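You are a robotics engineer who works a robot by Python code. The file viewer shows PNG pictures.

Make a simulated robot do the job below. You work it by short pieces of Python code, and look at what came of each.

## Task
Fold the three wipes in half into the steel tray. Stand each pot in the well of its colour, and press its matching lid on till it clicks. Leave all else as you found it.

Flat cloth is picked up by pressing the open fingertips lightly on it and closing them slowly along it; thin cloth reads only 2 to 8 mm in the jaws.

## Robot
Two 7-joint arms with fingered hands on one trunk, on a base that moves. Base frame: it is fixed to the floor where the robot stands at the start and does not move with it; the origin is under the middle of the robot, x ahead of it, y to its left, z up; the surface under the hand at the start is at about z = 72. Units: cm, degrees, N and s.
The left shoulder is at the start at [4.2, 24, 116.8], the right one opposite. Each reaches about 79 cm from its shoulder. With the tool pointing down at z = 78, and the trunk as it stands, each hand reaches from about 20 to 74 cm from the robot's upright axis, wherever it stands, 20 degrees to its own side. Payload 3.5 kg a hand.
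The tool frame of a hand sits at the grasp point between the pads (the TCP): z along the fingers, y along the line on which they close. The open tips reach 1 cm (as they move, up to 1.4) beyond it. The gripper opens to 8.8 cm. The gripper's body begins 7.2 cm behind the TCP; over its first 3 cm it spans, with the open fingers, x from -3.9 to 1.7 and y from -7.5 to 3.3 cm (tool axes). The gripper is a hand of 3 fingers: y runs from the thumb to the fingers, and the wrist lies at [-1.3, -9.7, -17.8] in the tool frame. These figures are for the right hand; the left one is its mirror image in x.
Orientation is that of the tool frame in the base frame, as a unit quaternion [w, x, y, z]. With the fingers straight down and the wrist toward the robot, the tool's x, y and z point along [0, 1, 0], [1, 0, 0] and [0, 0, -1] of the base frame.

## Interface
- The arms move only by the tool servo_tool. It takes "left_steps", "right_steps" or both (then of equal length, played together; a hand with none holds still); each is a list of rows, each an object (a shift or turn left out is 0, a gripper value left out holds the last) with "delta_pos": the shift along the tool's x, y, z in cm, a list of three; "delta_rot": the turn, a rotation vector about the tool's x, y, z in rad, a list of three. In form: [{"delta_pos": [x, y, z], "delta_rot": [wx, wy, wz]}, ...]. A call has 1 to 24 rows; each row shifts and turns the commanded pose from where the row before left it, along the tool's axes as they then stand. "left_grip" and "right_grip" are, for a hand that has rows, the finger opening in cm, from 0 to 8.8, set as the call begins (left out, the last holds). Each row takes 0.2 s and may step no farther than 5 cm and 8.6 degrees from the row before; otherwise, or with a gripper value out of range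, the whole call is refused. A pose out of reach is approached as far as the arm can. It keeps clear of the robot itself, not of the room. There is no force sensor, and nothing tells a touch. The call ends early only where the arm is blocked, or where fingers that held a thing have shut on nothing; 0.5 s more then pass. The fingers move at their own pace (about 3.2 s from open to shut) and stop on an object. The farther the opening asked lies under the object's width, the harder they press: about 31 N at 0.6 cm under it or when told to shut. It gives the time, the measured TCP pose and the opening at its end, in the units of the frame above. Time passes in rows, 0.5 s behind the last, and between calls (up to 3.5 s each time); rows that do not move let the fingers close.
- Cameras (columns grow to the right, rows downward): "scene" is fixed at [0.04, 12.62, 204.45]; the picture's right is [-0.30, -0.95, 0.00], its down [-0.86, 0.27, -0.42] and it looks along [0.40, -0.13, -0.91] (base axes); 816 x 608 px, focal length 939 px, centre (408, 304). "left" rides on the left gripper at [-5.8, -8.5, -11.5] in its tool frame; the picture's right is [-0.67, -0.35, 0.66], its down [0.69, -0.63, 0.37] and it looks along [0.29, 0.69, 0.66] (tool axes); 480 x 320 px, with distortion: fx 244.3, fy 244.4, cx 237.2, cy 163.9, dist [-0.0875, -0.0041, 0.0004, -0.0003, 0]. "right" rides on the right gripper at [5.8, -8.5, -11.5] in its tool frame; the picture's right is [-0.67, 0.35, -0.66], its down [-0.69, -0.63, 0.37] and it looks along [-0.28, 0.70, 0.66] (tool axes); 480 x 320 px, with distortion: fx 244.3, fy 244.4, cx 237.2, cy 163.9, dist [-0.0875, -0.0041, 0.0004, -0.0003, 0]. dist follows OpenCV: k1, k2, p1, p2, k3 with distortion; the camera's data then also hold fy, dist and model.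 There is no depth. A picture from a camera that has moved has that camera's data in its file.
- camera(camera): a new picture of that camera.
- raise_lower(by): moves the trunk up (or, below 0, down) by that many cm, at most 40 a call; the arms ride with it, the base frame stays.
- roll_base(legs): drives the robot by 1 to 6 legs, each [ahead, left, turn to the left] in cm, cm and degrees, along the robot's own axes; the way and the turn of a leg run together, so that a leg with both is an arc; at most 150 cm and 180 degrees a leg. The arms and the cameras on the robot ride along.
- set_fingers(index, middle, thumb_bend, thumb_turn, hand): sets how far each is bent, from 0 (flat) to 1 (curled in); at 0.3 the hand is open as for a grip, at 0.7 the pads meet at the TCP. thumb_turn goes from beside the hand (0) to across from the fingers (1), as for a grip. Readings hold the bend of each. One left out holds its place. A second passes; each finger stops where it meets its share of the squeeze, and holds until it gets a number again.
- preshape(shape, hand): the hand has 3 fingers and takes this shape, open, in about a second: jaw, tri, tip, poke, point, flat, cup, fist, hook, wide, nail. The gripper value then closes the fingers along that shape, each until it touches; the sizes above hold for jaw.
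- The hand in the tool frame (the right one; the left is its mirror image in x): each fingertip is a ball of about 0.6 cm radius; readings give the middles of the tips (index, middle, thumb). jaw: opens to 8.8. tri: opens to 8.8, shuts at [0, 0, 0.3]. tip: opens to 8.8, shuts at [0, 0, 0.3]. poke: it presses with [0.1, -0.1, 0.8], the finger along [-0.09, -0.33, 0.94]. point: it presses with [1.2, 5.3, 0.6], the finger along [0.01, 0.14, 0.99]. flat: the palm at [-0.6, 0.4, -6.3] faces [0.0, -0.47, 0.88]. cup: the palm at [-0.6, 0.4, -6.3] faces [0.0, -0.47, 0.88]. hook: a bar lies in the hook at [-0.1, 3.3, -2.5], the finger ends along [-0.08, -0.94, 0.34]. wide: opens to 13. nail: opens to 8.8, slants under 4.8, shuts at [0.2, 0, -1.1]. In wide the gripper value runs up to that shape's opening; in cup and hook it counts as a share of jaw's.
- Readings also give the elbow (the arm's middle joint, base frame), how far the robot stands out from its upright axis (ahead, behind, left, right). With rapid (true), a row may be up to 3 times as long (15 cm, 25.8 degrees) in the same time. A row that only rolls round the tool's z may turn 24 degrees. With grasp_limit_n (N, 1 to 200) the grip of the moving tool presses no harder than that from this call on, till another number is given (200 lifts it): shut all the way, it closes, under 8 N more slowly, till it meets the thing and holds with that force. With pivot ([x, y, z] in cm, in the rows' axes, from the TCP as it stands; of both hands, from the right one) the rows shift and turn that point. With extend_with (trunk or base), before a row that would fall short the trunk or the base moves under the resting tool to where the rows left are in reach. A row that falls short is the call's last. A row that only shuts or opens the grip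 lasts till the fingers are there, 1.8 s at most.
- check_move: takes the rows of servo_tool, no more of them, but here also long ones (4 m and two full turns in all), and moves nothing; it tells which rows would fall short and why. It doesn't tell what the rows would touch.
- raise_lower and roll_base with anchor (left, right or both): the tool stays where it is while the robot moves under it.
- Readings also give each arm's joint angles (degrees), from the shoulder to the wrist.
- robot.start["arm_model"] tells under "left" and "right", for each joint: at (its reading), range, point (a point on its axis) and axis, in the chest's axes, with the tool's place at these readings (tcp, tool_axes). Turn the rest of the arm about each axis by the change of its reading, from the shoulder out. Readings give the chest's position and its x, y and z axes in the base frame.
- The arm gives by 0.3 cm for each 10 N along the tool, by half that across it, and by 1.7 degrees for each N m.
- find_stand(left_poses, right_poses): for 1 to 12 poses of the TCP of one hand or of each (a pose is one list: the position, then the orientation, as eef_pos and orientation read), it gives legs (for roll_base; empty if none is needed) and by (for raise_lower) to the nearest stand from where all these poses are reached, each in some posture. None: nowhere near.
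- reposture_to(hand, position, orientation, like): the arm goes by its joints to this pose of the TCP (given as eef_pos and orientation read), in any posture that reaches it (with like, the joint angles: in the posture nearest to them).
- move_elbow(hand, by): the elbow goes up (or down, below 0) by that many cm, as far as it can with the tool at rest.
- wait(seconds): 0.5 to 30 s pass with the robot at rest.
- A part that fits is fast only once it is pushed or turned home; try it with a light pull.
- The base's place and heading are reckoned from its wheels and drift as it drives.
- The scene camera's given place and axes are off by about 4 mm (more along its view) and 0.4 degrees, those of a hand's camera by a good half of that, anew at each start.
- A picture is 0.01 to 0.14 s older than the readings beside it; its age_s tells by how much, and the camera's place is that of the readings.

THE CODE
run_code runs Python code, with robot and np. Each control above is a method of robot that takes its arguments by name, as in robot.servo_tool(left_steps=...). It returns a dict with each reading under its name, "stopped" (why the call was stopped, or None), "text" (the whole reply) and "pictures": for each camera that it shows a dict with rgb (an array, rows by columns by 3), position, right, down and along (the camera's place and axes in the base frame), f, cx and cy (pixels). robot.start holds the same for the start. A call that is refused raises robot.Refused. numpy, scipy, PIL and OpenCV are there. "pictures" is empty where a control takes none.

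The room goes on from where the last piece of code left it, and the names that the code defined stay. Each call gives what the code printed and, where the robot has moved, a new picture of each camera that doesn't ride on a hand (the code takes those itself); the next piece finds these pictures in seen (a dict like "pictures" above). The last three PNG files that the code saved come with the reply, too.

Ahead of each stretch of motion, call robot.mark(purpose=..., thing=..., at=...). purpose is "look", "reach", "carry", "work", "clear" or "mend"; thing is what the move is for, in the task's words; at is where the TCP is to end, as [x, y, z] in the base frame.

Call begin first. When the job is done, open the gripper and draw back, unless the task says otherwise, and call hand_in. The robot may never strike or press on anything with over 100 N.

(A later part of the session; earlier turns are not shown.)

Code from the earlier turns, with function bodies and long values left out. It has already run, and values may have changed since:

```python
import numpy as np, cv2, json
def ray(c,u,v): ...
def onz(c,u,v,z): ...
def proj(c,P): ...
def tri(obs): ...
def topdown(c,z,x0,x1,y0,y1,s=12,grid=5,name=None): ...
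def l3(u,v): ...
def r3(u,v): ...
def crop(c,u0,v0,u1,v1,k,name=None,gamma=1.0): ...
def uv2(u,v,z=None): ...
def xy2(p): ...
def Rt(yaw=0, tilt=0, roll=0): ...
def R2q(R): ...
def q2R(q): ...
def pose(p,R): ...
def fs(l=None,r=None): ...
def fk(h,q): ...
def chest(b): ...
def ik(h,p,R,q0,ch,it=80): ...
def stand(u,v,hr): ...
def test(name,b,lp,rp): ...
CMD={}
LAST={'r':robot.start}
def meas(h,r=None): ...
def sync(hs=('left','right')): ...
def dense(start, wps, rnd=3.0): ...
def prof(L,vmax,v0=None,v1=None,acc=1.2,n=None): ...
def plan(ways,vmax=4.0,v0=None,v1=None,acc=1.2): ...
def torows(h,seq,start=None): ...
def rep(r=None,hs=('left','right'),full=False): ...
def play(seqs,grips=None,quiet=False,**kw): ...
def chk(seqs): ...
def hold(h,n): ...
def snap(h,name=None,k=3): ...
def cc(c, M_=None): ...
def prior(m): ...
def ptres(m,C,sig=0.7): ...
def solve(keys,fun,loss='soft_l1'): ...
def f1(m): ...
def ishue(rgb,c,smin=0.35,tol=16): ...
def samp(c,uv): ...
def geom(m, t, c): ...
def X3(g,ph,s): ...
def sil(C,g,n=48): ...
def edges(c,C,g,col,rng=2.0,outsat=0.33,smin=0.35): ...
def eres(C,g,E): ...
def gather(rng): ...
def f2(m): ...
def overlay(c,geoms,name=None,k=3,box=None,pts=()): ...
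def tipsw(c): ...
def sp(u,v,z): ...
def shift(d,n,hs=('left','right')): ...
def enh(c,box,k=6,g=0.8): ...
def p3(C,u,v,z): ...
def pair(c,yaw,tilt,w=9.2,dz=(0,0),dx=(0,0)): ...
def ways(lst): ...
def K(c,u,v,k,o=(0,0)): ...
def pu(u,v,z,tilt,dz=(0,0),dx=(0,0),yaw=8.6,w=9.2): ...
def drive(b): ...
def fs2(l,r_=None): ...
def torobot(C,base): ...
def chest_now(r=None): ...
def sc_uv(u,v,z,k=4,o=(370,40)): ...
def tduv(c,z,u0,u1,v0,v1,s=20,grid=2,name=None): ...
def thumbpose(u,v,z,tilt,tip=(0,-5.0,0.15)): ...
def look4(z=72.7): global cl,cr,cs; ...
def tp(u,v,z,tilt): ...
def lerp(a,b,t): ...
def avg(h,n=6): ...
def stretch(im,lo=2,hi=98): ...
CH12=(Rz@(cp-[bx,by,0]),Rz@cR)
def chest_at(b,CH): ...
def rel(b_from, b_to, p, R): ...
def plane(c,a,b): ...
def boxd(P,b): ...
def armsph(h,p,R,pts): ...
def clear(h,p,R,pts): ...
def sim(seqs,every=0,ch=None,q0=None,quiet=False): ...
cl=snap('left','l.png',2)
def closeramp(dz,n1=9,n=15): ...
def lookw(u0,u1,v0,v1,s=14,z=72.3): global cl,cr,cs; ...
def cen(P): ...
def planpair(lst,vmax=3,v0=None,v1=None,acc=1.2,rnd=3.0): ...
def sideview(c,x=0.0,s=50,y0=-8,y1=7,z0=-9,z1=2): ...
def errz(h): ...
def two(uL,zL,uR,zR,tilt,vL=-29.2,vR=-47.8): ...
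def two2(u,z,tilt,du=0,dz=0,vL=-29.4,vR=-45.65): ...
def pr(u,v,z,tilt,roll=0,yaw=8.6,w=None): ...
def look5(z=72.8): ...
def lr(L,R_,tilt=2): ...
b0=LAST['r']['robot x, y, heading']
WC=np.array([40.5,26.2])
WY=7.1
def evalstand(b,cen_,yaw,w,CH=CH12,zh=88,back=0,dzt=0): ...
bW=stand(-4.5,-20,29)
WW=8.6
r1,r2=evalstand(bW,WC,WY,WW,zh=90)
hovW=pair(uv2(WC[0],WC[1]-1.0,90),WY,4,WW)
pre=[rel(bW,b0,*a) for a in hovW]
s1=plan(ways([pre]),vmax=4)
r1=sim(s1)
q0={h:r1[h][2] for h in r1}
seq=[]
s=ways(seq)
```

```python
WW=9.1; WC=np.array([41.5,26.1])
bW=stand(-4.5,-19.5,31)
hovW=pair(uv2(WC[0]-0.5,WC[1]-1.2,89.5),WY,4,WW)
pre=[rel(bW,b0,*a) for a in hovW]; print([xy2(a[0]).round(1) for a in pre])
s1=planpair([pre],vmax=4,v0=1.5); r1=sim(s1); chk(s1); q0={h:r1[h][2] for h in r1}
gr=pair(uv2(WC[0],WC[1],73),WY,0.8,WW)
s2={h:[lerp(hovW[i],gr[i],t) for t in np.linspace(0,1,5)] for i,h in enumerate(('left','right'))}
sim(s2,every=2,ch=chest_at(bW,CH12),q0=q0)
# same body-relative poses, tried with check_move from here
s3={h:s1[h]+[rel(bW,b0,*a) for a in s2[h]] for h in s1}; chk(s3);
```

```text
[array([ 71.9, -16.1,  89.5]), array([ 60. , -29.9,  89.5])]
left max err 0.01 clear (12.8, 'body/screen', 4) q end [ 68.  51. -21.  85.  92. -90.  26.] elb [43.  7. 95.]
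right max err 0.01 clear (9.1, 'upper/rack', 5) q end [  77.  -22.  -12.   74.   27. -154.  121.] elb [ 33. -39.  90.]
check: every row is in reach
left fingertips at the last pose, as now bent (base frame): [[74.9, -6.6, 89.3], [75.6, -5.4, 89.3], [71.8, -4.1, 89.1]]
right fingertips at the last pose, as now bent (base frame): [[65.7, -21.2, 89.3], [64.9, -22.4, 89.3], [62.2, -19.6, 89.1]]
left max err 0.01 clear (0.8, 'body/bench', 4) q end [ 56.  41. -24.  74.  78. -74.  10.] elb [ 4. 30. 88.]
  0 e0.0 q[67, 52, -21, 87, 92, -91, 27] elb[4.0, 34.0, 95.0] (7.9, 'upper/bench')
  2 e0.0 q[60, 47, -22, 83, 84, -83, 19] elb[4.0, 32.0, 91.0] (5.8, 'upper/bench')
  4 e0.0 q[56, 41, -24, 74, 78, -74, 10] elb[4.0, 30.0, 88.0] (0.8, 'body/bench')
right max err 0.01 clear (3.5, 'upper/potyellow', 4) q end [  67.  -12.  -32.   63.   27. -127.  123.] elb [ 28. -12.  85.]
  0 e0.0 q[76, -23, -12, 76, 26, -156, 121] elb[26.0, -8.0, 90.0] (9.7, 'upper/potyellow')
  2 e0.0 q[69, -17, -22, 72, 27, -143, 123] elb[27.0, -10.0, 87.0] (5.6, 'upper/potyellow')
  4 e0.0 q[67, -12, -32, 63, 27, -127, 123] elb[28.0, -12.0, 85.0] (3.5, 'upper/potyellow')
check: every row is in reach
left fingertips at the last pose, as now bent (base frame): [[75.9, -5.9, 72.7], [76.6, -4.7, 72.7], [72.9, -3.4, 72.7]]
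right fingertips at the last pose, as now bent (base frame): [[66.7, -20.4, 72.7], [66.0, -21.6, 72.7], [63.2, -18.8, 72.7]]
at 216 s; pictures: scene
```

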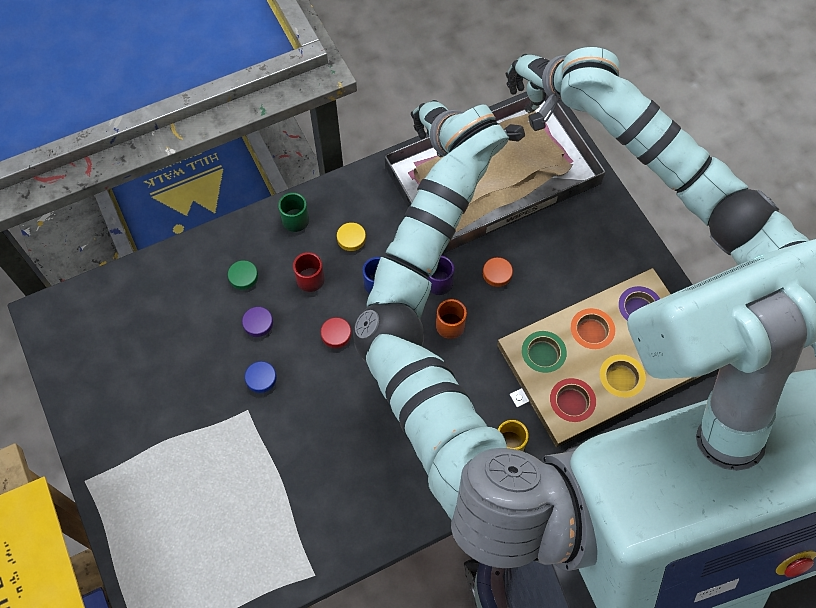

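```python
bW=stand(-4.5,-19.5,30)
pre=[rel(bW,b0,*a) for a in hovW]
robot.mark(purpose='reach',thing='white wipe',at=[float(a) for a in uv2(WC[0],WC[1],73)])
s1=planpair([pre],vmax=4,v0=1.5); chk(s1); play(s1,grips={'left':8.4,'right':8.4})
drive(bW)
lookw(20,60,6,48,s=13)
crop(avg('scene',4),380,60,620,260,5,'r.png',gamma=0.9);
```

```text
check: every row is in reach
left fingertips at the last pose, as now bent (base frame): [[74.5, -5.4, 89.3], [75.2, -4.2, 89.3], [71.4, -3.0, 89.1]]
right fingertips at the last pose, as now bent (base frame): [[65.5, -20.2, 89.3], [64.8, -21.4, 89.3], [62.0, -18.6, 89.1]]
L pos [73.1  -3.97 89.48] err [-0.02  0.04 -0.02] rot [-0.1  0.1  0.3] gap 7.92 elb [40.4, 13.8, 94.8]
R pos [ 63.63 -19.53  89.53] err [-0.06  0.05  0.03] rot [-0.2 -0.1  0.1] gap 8.15 elb [45.5, -41.5, 115.3]
  t 220.5 stopped None base [6.88, -27.82, 0.3] chest [12.63, -27.84, 104.14]
leg [-5.41, 10.41, 38.3] aim [ -1.53 -19.95  38.6 ] took 2.3
L pos [35.29 39.88 89.47] err [0. 0. 0.] rot [0. 0. 0.] gap 7.92 elb [-1.4, 33.5, 94.8]
R pos [37.65 21.76 89.45] err [0. 0. 0.] rot [0. 0. 0.] gap 8.15 elb [37.1, -6.7, 115.3]
  t 222.8 stopped None base [-2.0, -20.2, 38.9] chest [2.86, -16.47, 104.14]
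at 223 s; pictures: scene, l.png, a.png, r.png
```

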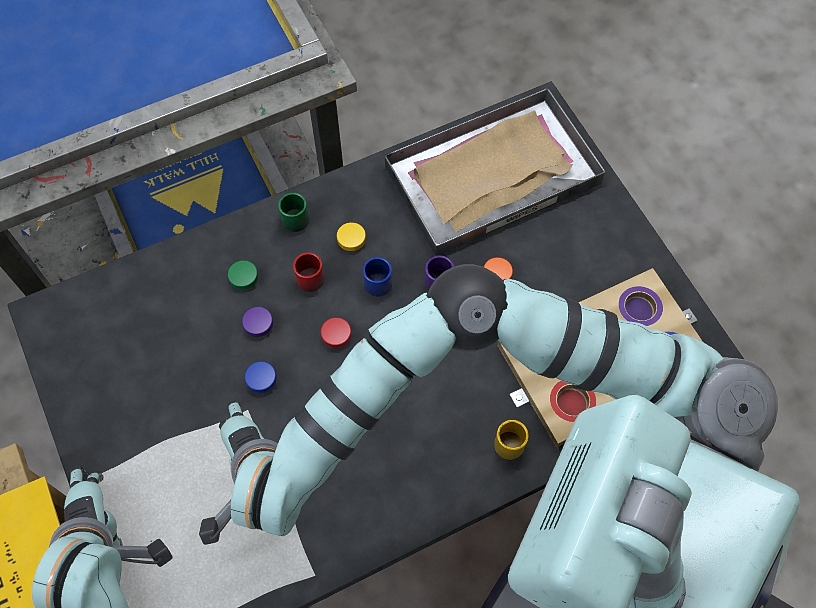

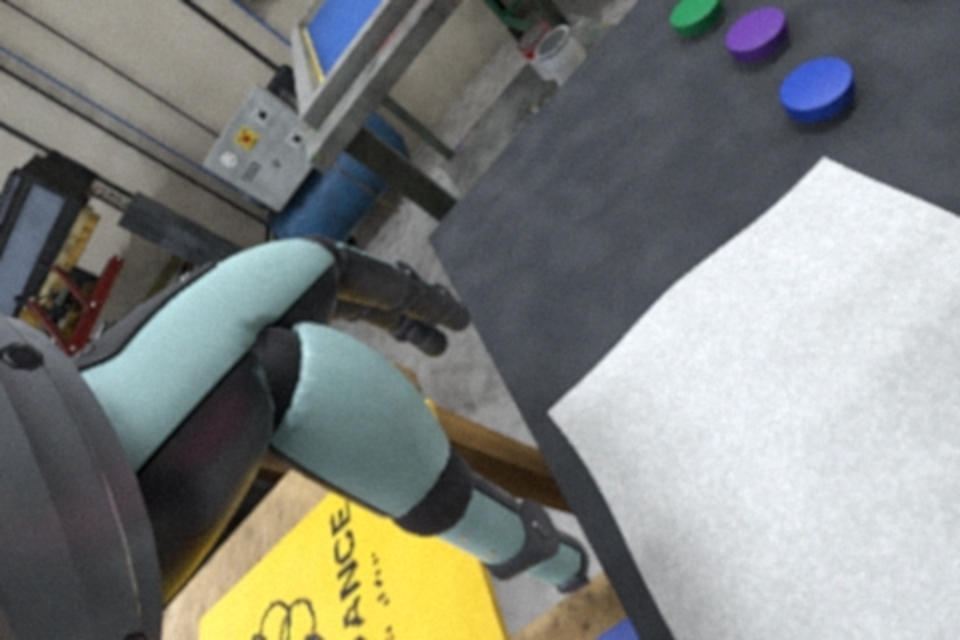

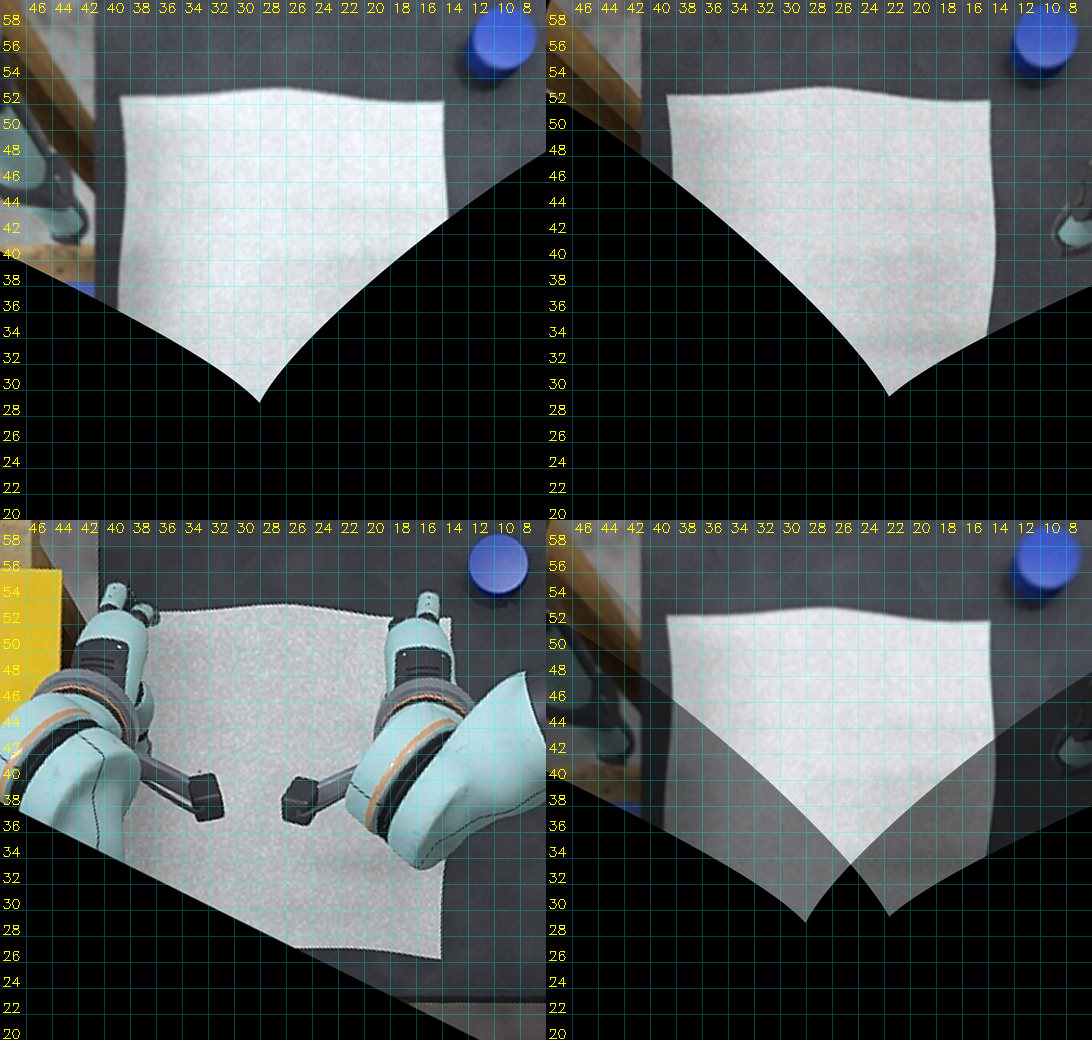

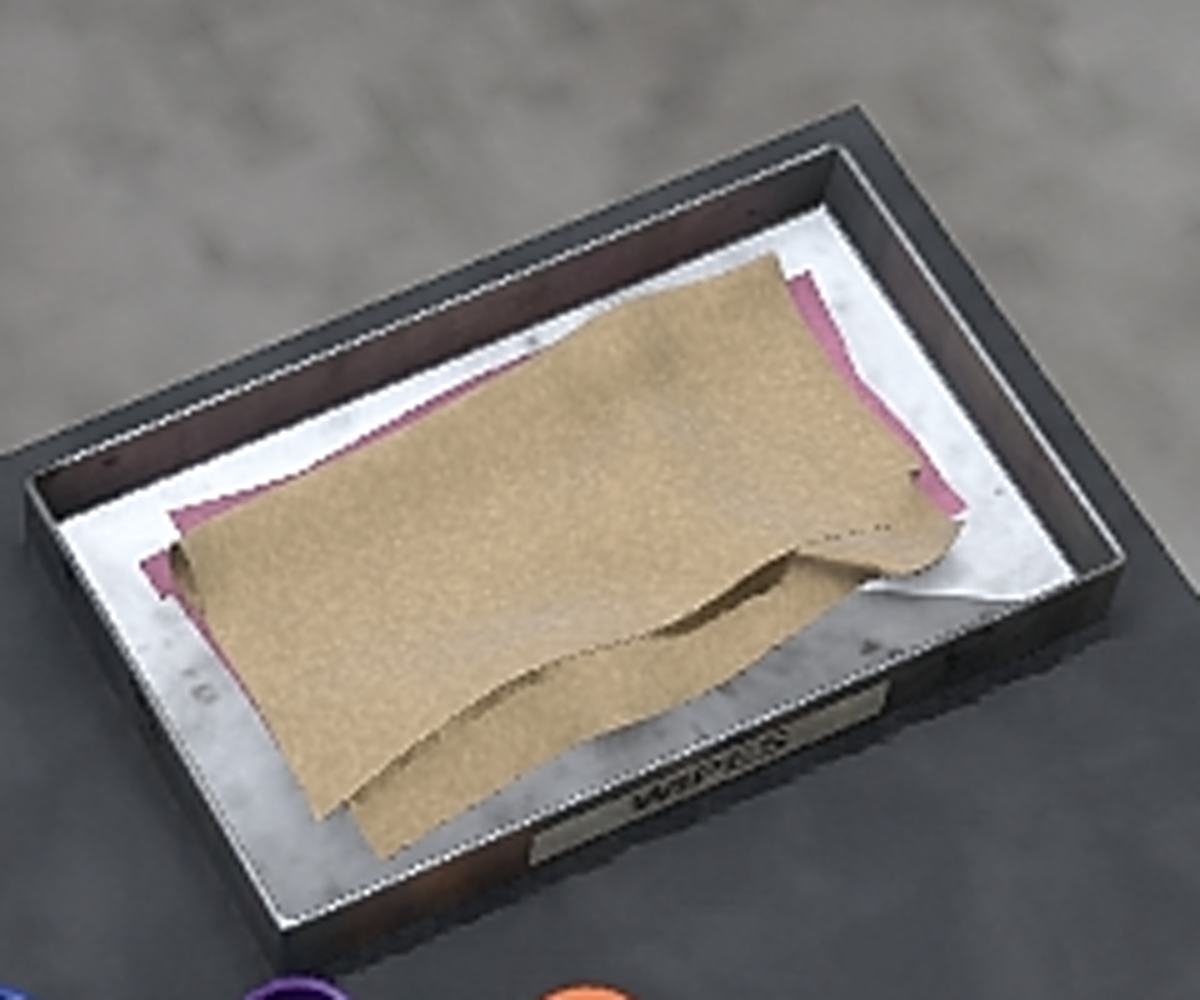

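```python
C=cc(cl); print(xy2(np.array(C['position'])).round(2))
for (u,v) in [(488,570),(503,635),(428,402)]:
    o,d=ray(C,(u+.5)/2-.5,(v+.5)/2-.5); o=xy2(o); d=xy2(d)
    # intersect with the scene camera's plane through the stack's edge: v = 11.7+0.45 + 0.2394*(204.3-z)
    t=(12.15+0.2394*(204.3-o[2])-o[1])/(d[1]+0.2394*d[2]); print((o+t*d).round(2))
```

```text
[ 31.23  28.21 100.38]
[40.66 41.37 82.23]
[37.61 41.18 83.03]
[51.48 41.34 82.38]
at 223 s; pictures: none, as the robot has not moved
```

```python
WC2=np.array([41.35,26.45]); WY2=7.4
g1=pair(uv2(WC2[0],WC2[1],76.5),WY2,0.8,WW); g2=pair(uv2(WC2[0],WC2[1],73.2),WY2,0.8,WW)
s=planpair([g1,g2],vmax=3,v1=0.4); sim(s); chk(s)
play(s,quiet=True); rep(full=True)
e0={h:errz(h) for h in ('left','right')}
cl=snap('left','l.png',2); cr=snap('right','r.png',2)
for c in (cl,cr): print([xy2(t).round(2) for t in tipsw(c)])
```

```text
left max err 0.00 clear (0.5, 'body/bench', 7) q end [ 56.  42. -22.  73.  78. -74.   9.] elb [ 4. 30. 88.]
right max err 0.00 clear (7.3, 'body/table', 8) q end [ 111.    3. -105.   60.   98.  -93.  147.] elb [ 35.  -9. 103.]
check: every row is in reach
left fingertips at the last pose, as now bent (base frame): [[40.4, 41.6, 73.0], [40.2, 43.0, 73.0], [30.8, 40.9, 72.9]]
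right fingertips at the last pose, as now bent (base frame): [[42.4, 24.5, 72.9], [42.8, 23.1, 72.9], [33.2, 22.8, 73.0]]
L pos [35.62 41.44 73.23] err [-0.14  0.08  0.03] rot [-0.1 -0.  -0. ] gap 7.92 elb [-1.1, 30.4, 88.2] q [56.5, 42.9, -23.1, 73.8, 78.6, -73.6, 9.3] tips [[-0.52, 4.78, 0.34], [0.88, 4.81, 0.31], [-0.05, -4.82, 0.23]] bend [0.33, 0.32, 0.34, 0.98]
R pos [37.97 23.41 73.21] err [-0.13  0.1   0.01] rot [-0.1 -0.1 -0.2] gap 8.15 elb [35.9, -4.2, 103.5] q [110.7, 3.4, -104.8, 59.8, 97.9, -93.5, 147.4] tips [[0.49, 4.5, 0.36], [-0.89, 4.7, 0.4], [-0.02, -4.83, 0.18]] bend [0.33, 0.32, 0.34, 0.98]
  t 225.8 stopped None base [-1.98, -20.21, 38.9] chest [2.77, -16.43, 104.14]
[array([46.19, 35.03, 72.96]), array([46.25, 36.42, 72.99]), array([36.6 , 35.7 , 72.93])]
[array([45.56, 17.85, 72.92]), array([45.73, 16.46, 72.88]), array([36.22, 17.56, 72.96])]
at 226 s; pictures: scene, l.png, r.png
```

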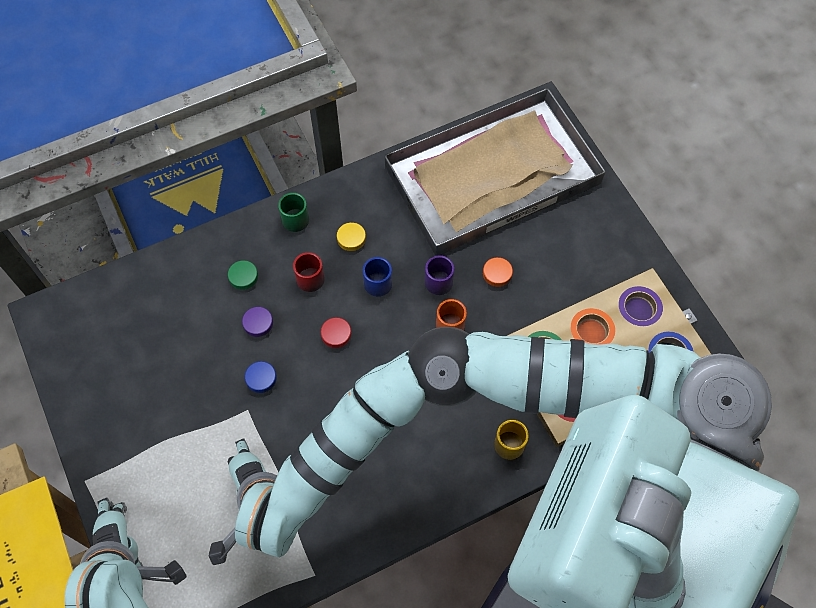

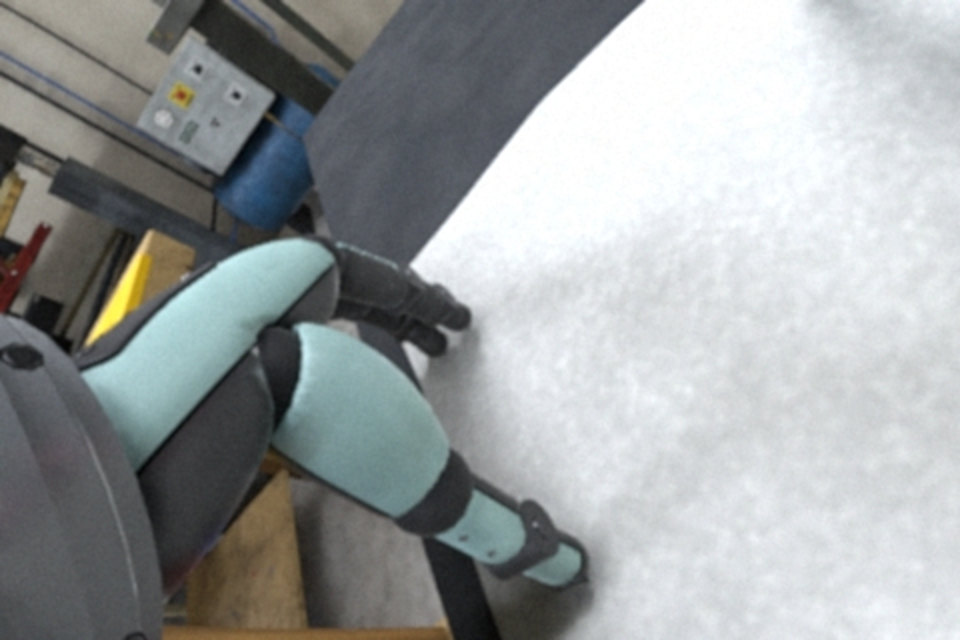

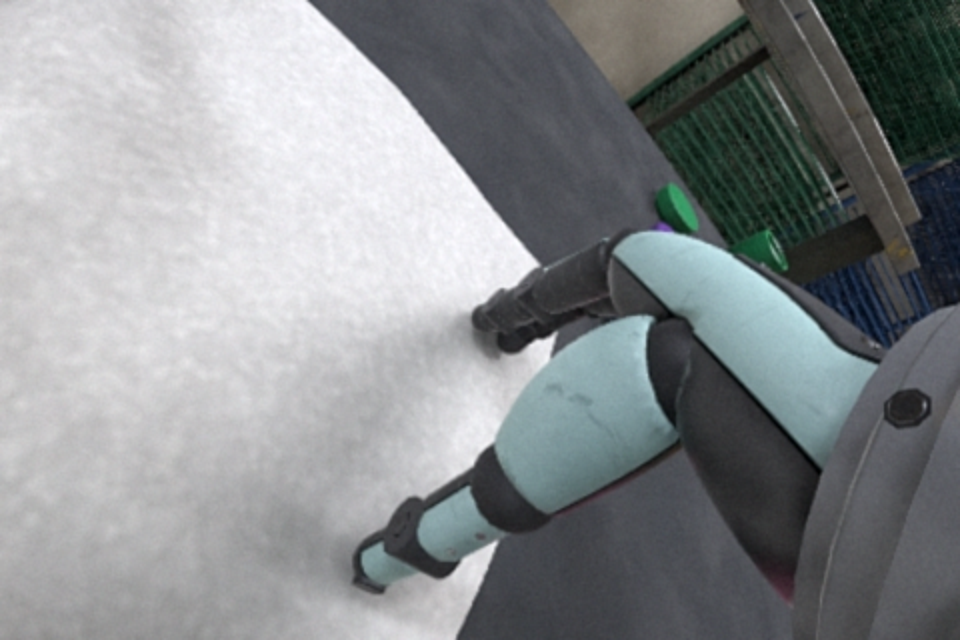

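```python
play(shift([0,0,-0.42],2),quiet=True); rep()
d={h:errz(h)-e0[h] for h in e0}; print(d)
if all(0.07<x<0.26 for x in d.values()):
    robot.mark(purpose='work',thing='white wipe',at=[float(a) for a in uv2(WC2[0],WC2[1],73)])
    play(closeramp({h:0.03+d[h] for h in d}),grips={'left':0,'right':0},quiet=True); rep(full=True)
    lookw(20,60,6,48,s=13)
```

```text
L pos [35.61 41.46 72.95] err [-0.15  0.1   0.17] rot [-0.1 -0.  -0. ] gap 7.94 elb [-1.1, 30.3, 88.1]
R pos [37.98 23.43 72.97] err [-0.12  0.12  0.19] rot [-0.  -0.2 -0.1] gap 8.14 elb [35.8, -4.2, 103.3]
  t 226.7 stopped None base [-1.98, -20.21, 38.9] chest [2.71, -16.5, 104.17]
{'left': np.float64(0.14000000000000057), 'right': np.float64(0.18000000000000682)}
L pos [35.62 41.41 73.17] err [-0.14  0.05  0.21] rot [-0.1 -0.1 -0. ] gap 0.0 elb [-1.1, 30.3, 88.2] q [56.4, 42.8, -23.1, 73.6, 78.6, -73.4, 9.1] tips [[-0.42, 0.72, 0.35], [0.85, -0.38, 0.19], [-0.57, -0.4, -0.05]] bend [0.68, 0.73, 0.68, 0.99]
R pos [37.98 23.38 73.09] err [-0.12  0.07  0.09] rot [-0.1 -0.1 -0.1] gap 0.58 elb [35.8, -4.2, 103.4] q [110.5, 3.3, -104.8, 59.6, 97.6, -93.4, 147.3] tips [[0.46, 1.93, 0.32], [-0.75, -1.37, -0.49], [0.44, 1.2, -0.8]] bend [0.59, 0.77, 0.77, 1.0]
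  t 233.3 stopped None base [-1.98, -20.21, 38.9] chest [2.76, -16.5, 104.15]
at 233 s; pictures: scene, l.png, r.png, a.png
```

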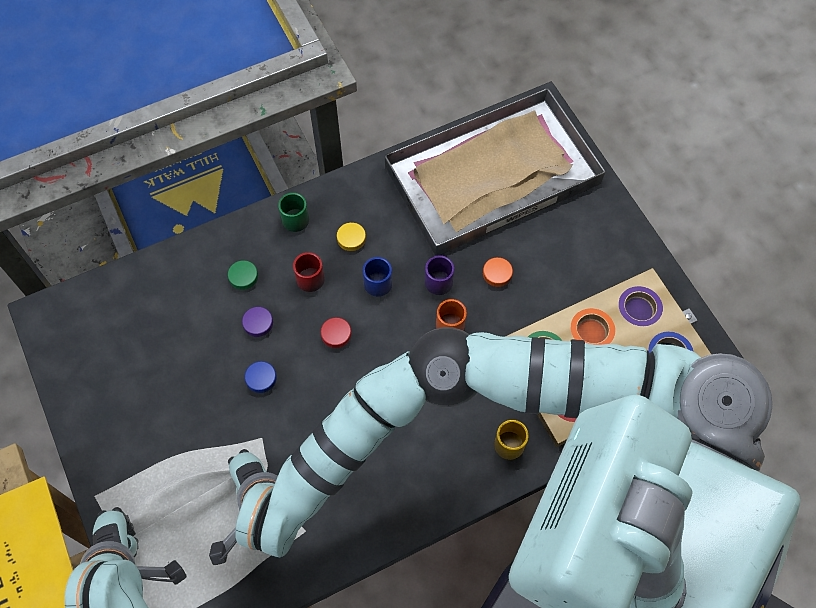

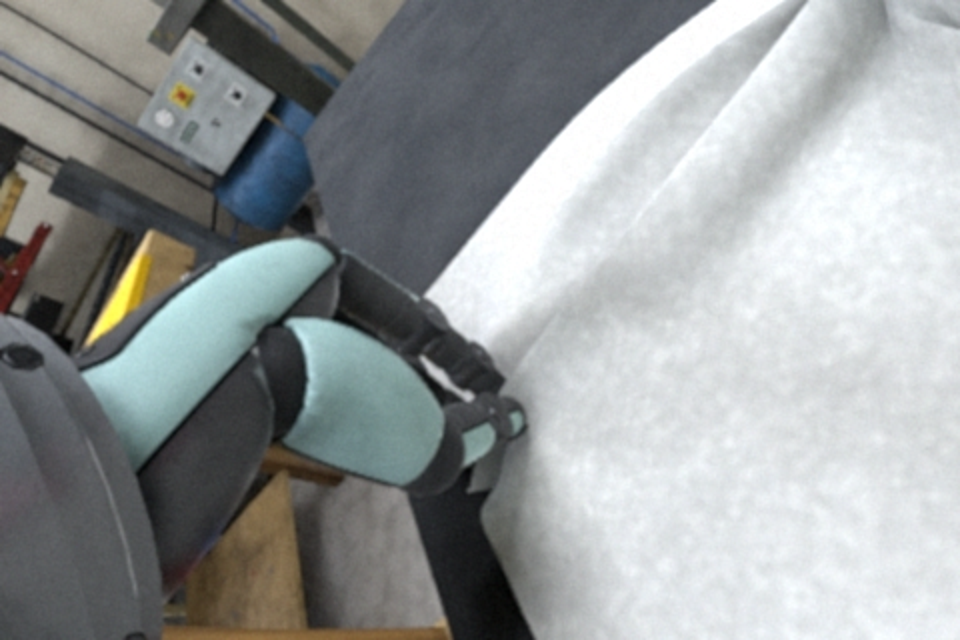

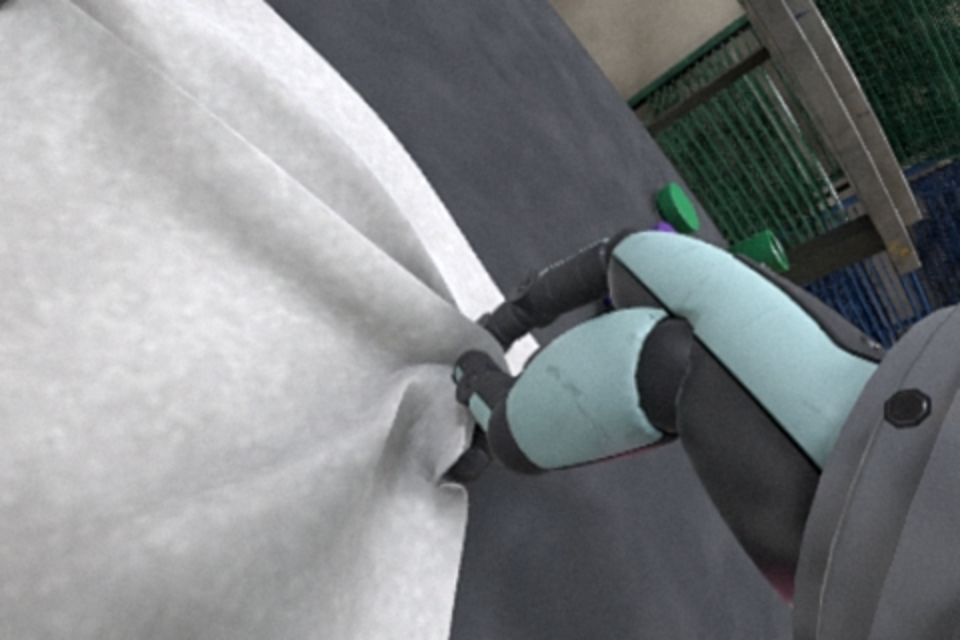

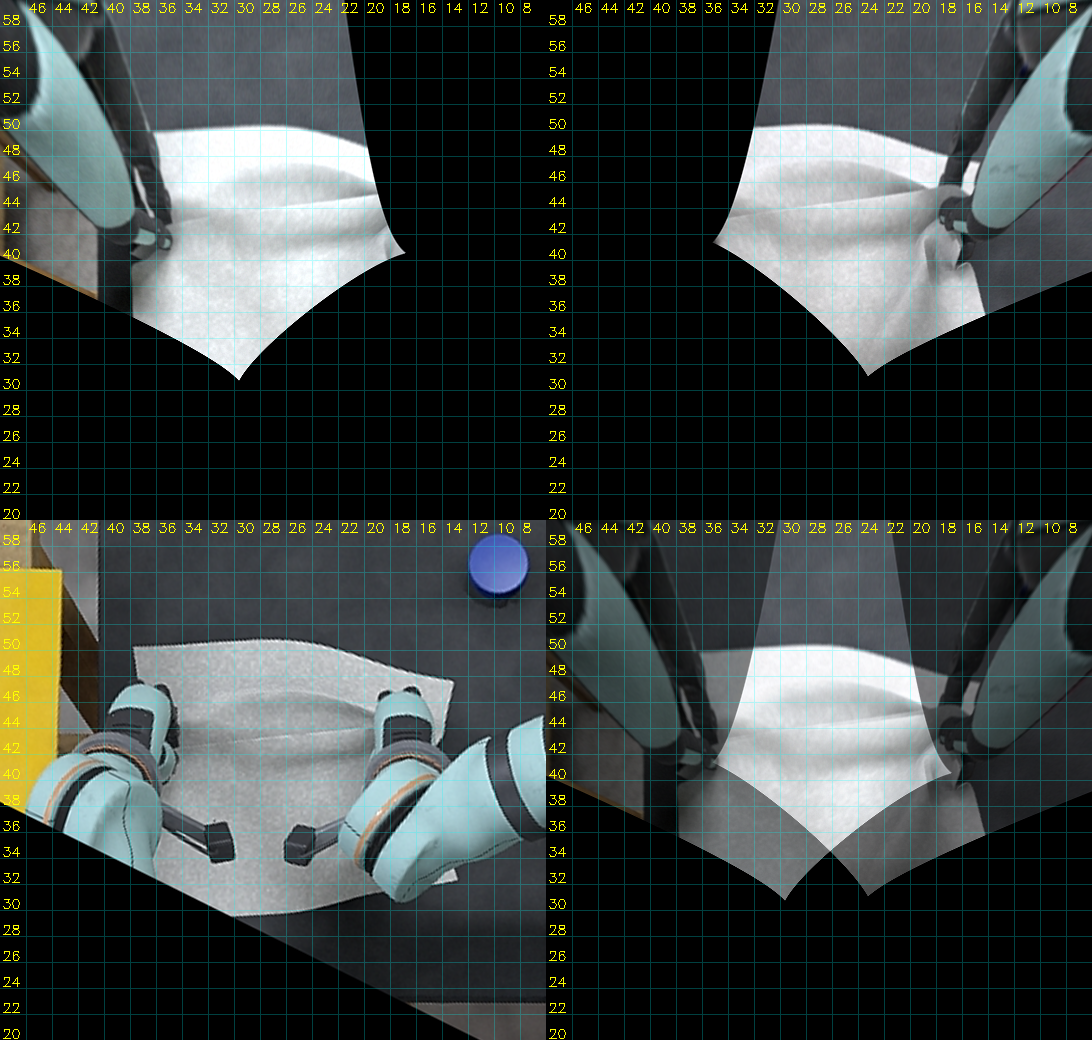

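```python
robot.mark(purpose='mend',thing='white wipe',at=[float(a) for a in uv2(WC2[0],WC2[1],73)])
def openramp(dz,n0=5,n1=9,n=14):
    out={}
    for h,d in dz.items():
        p,R=CMD[h]; out[h]=[(p+[0,0,d*np.clip((i+1-n0)/n1,0,1)-0.0005*i],R) for i in range(n)]
    return out
play(openramp({'left':-0.12,'right':-0.15}),grips={'left':8.6,'right':8.6},quiet=True); rep(full=True)
lookw(20,60,6,48,s=13)
```

```text
L pos [35.63 41.49 73.  ] err [-0.13  0.13  0.17] rot [ 0.  -0.3 -0. ] gap 8.15 elb [-1.1, 30.3, 88.1] q [56.4, 42.6, -23.1, 73.2, 78.5, -73.0, 8.6] tips [[-0.53, 4.91, 0.35], [0.92, 4.92, 0.29], [0.05, -4.99, 0.18]] bend [0.31, 0.31, 0.34, 0.97]
R pos [37.96 23.37 72.99] err [-0.14  0.06  0.15] rot [-0.1 -0.4 -0.2] gap 8.68 elb [35.7, -4.2, 103.3] q [110.4, 3.0, -105.0, 59.4, 97.5, -93.5, 147.6] tips [[0.46, 4.82, 0.23], [-0.93, 4.96, 0.34], [0.01, -5.0, 0.1]] bend [0.31, 0.3, 0.33, 0.97]
  t 237.6 stopped None base [-1.98, -20.21, 38.9] chest [2.73, -16.51, 104.15]
at 238 s; pictures: scene, l.png, r.png, a.png
```

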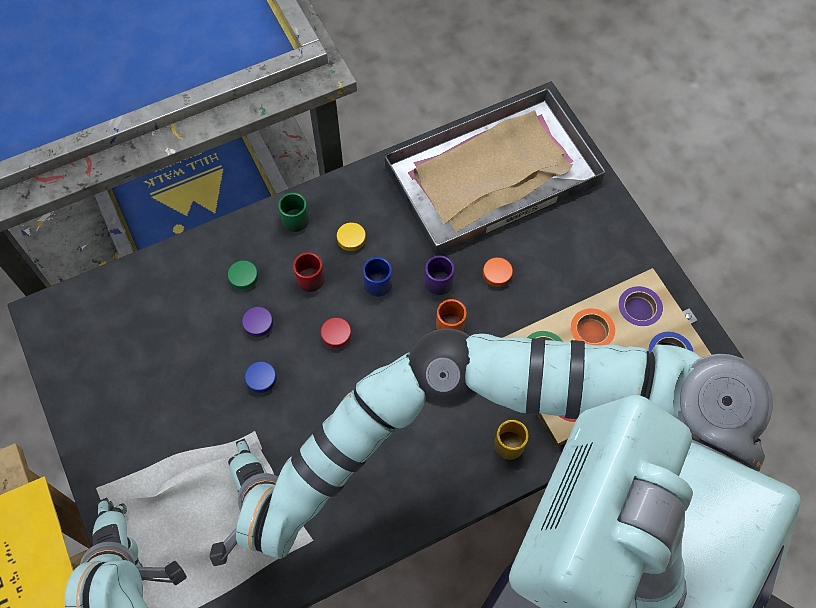

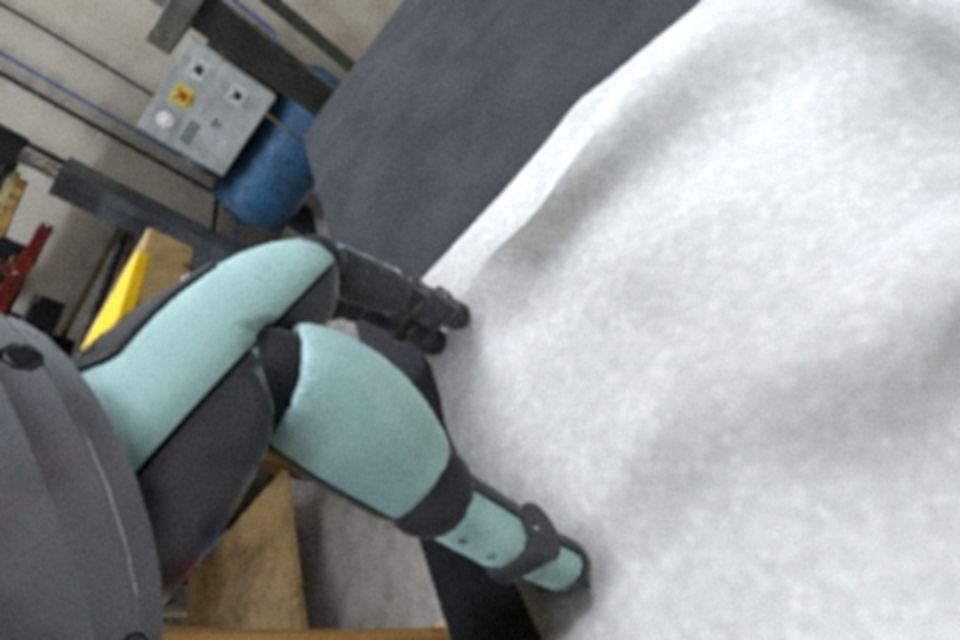

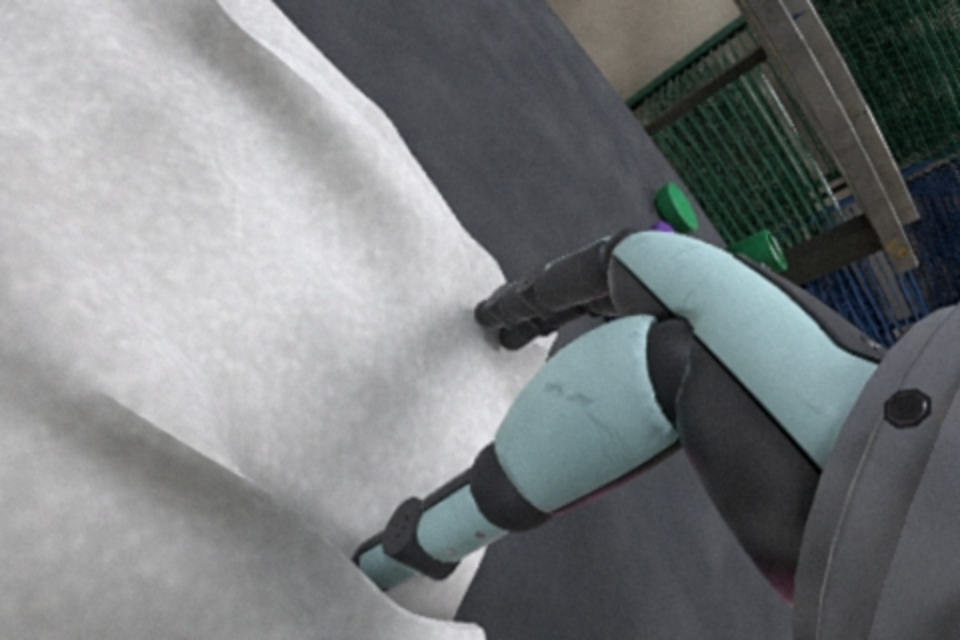

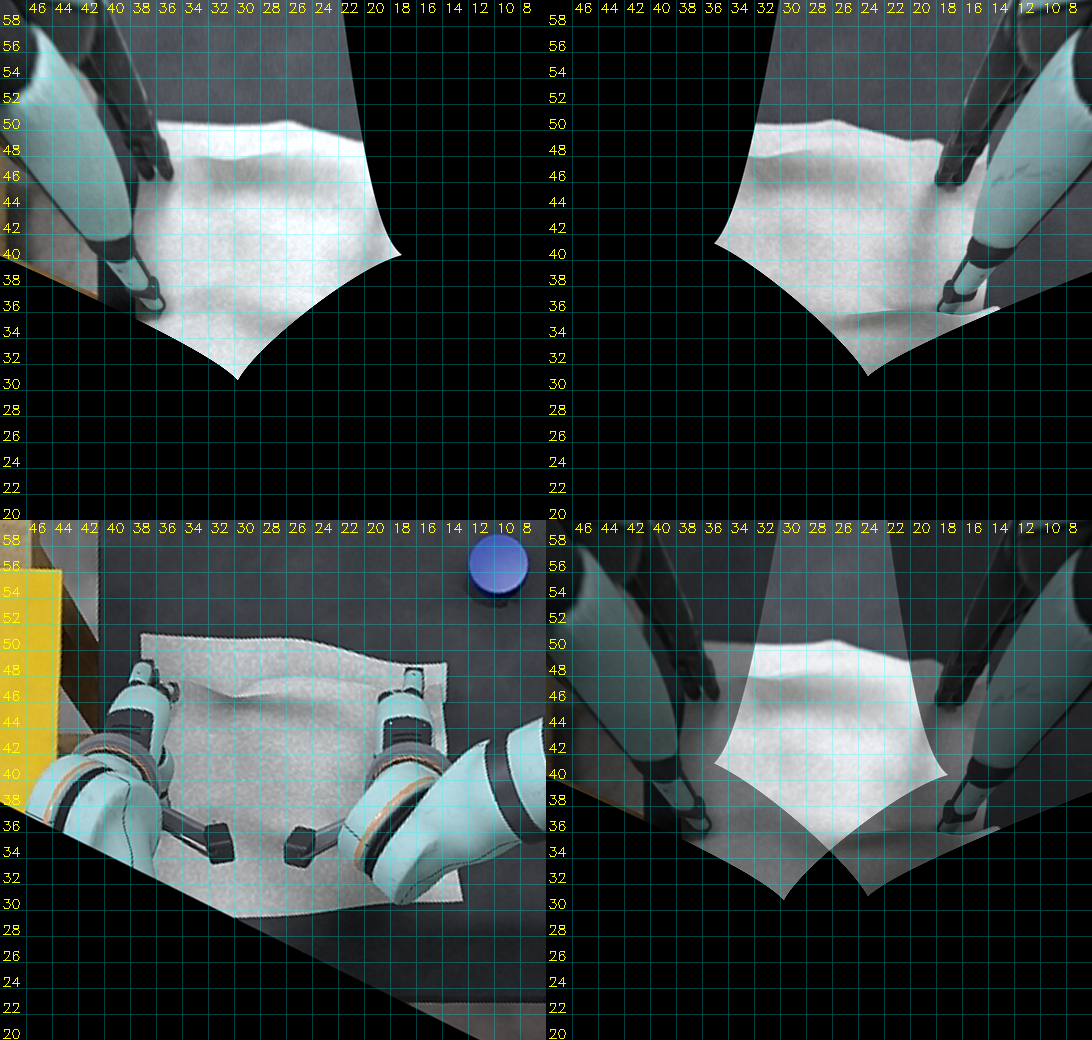

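```python
zL=CMD['left'][0][2]; zR=CMD['right'][0][2]; zc=(zL+zR)/2
P=pair(uv2(WC2[0]+4.0,WC2[1]-0.1,zc),WY2+5,0.8,WW,dz=(zL-zc,zR-zc))
s=planpair([P],vmax=0.8,v0=0.5,v1=0.5); sim(s); play(s,quiet=True); rep()
Pup=pair(uv2(WC2[0]+2.6,WC2[1]-0.3,75.2),WY2+5,0.8,WW)
s=planpair([pair(uv2(WC2[0]+3.9,WC2[1]-0.1,74.6),WY2+5,0.8,WW),Pup],vmax=1.0,v0=0.7,v1=0.5,rnd=0.8); play(s,quiet=True); rep()
lookw(20,60,6,48,s=13)
```

```text
left max err 0.01 clear (0.5, 'body/bench', 0) q end [ 62.  38. -25.  65.  73. -71.  12.] elb [ 7. 29. 89.]
right max err 0.01 clear (6.9, 'body/table', 0) q end [ 108.    7. -104.   56.   91.  -85.  134.] elb [ 37. -11. 102.]
L pos [38.78 41.87 72.89] err [-0.17  0.15  0.06] rot [ 0.2  0.  -0.1] gap 8.24 elb [2.1, 29.6, 88.7]
R pos [42.67 24.04 72.97] err [-0.18  0.09  0.13] rot [ 0.  -0.1 -0.2] gap 8.12 elb [37.9, -5.4, 102.7]
  t 239.2 stopped None base [-1.98, -20.21, 38.9] chest [2.74, -16.49, 104.15]
L pos [37.44 41.42 75.26] err [-0.15  0.1   0.06] rot [ 0.2 -0.1 -0.1] gap 8.23 elb [0.5, 30.4, 89.1]
R pos [41.4  23.63 75.18] err [-0.1   0.09 -0.02] rot [-0.   0.1 -0.2] gap 8.08 elb [38.4, -5.6, 104.6]
  t 240.9 stopped None base [-1.98, -20.21, 38.9] chest [2.81, -16.45, 104.14]
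at 241 s; pictures: scene, l.png, r.png, a.png
```

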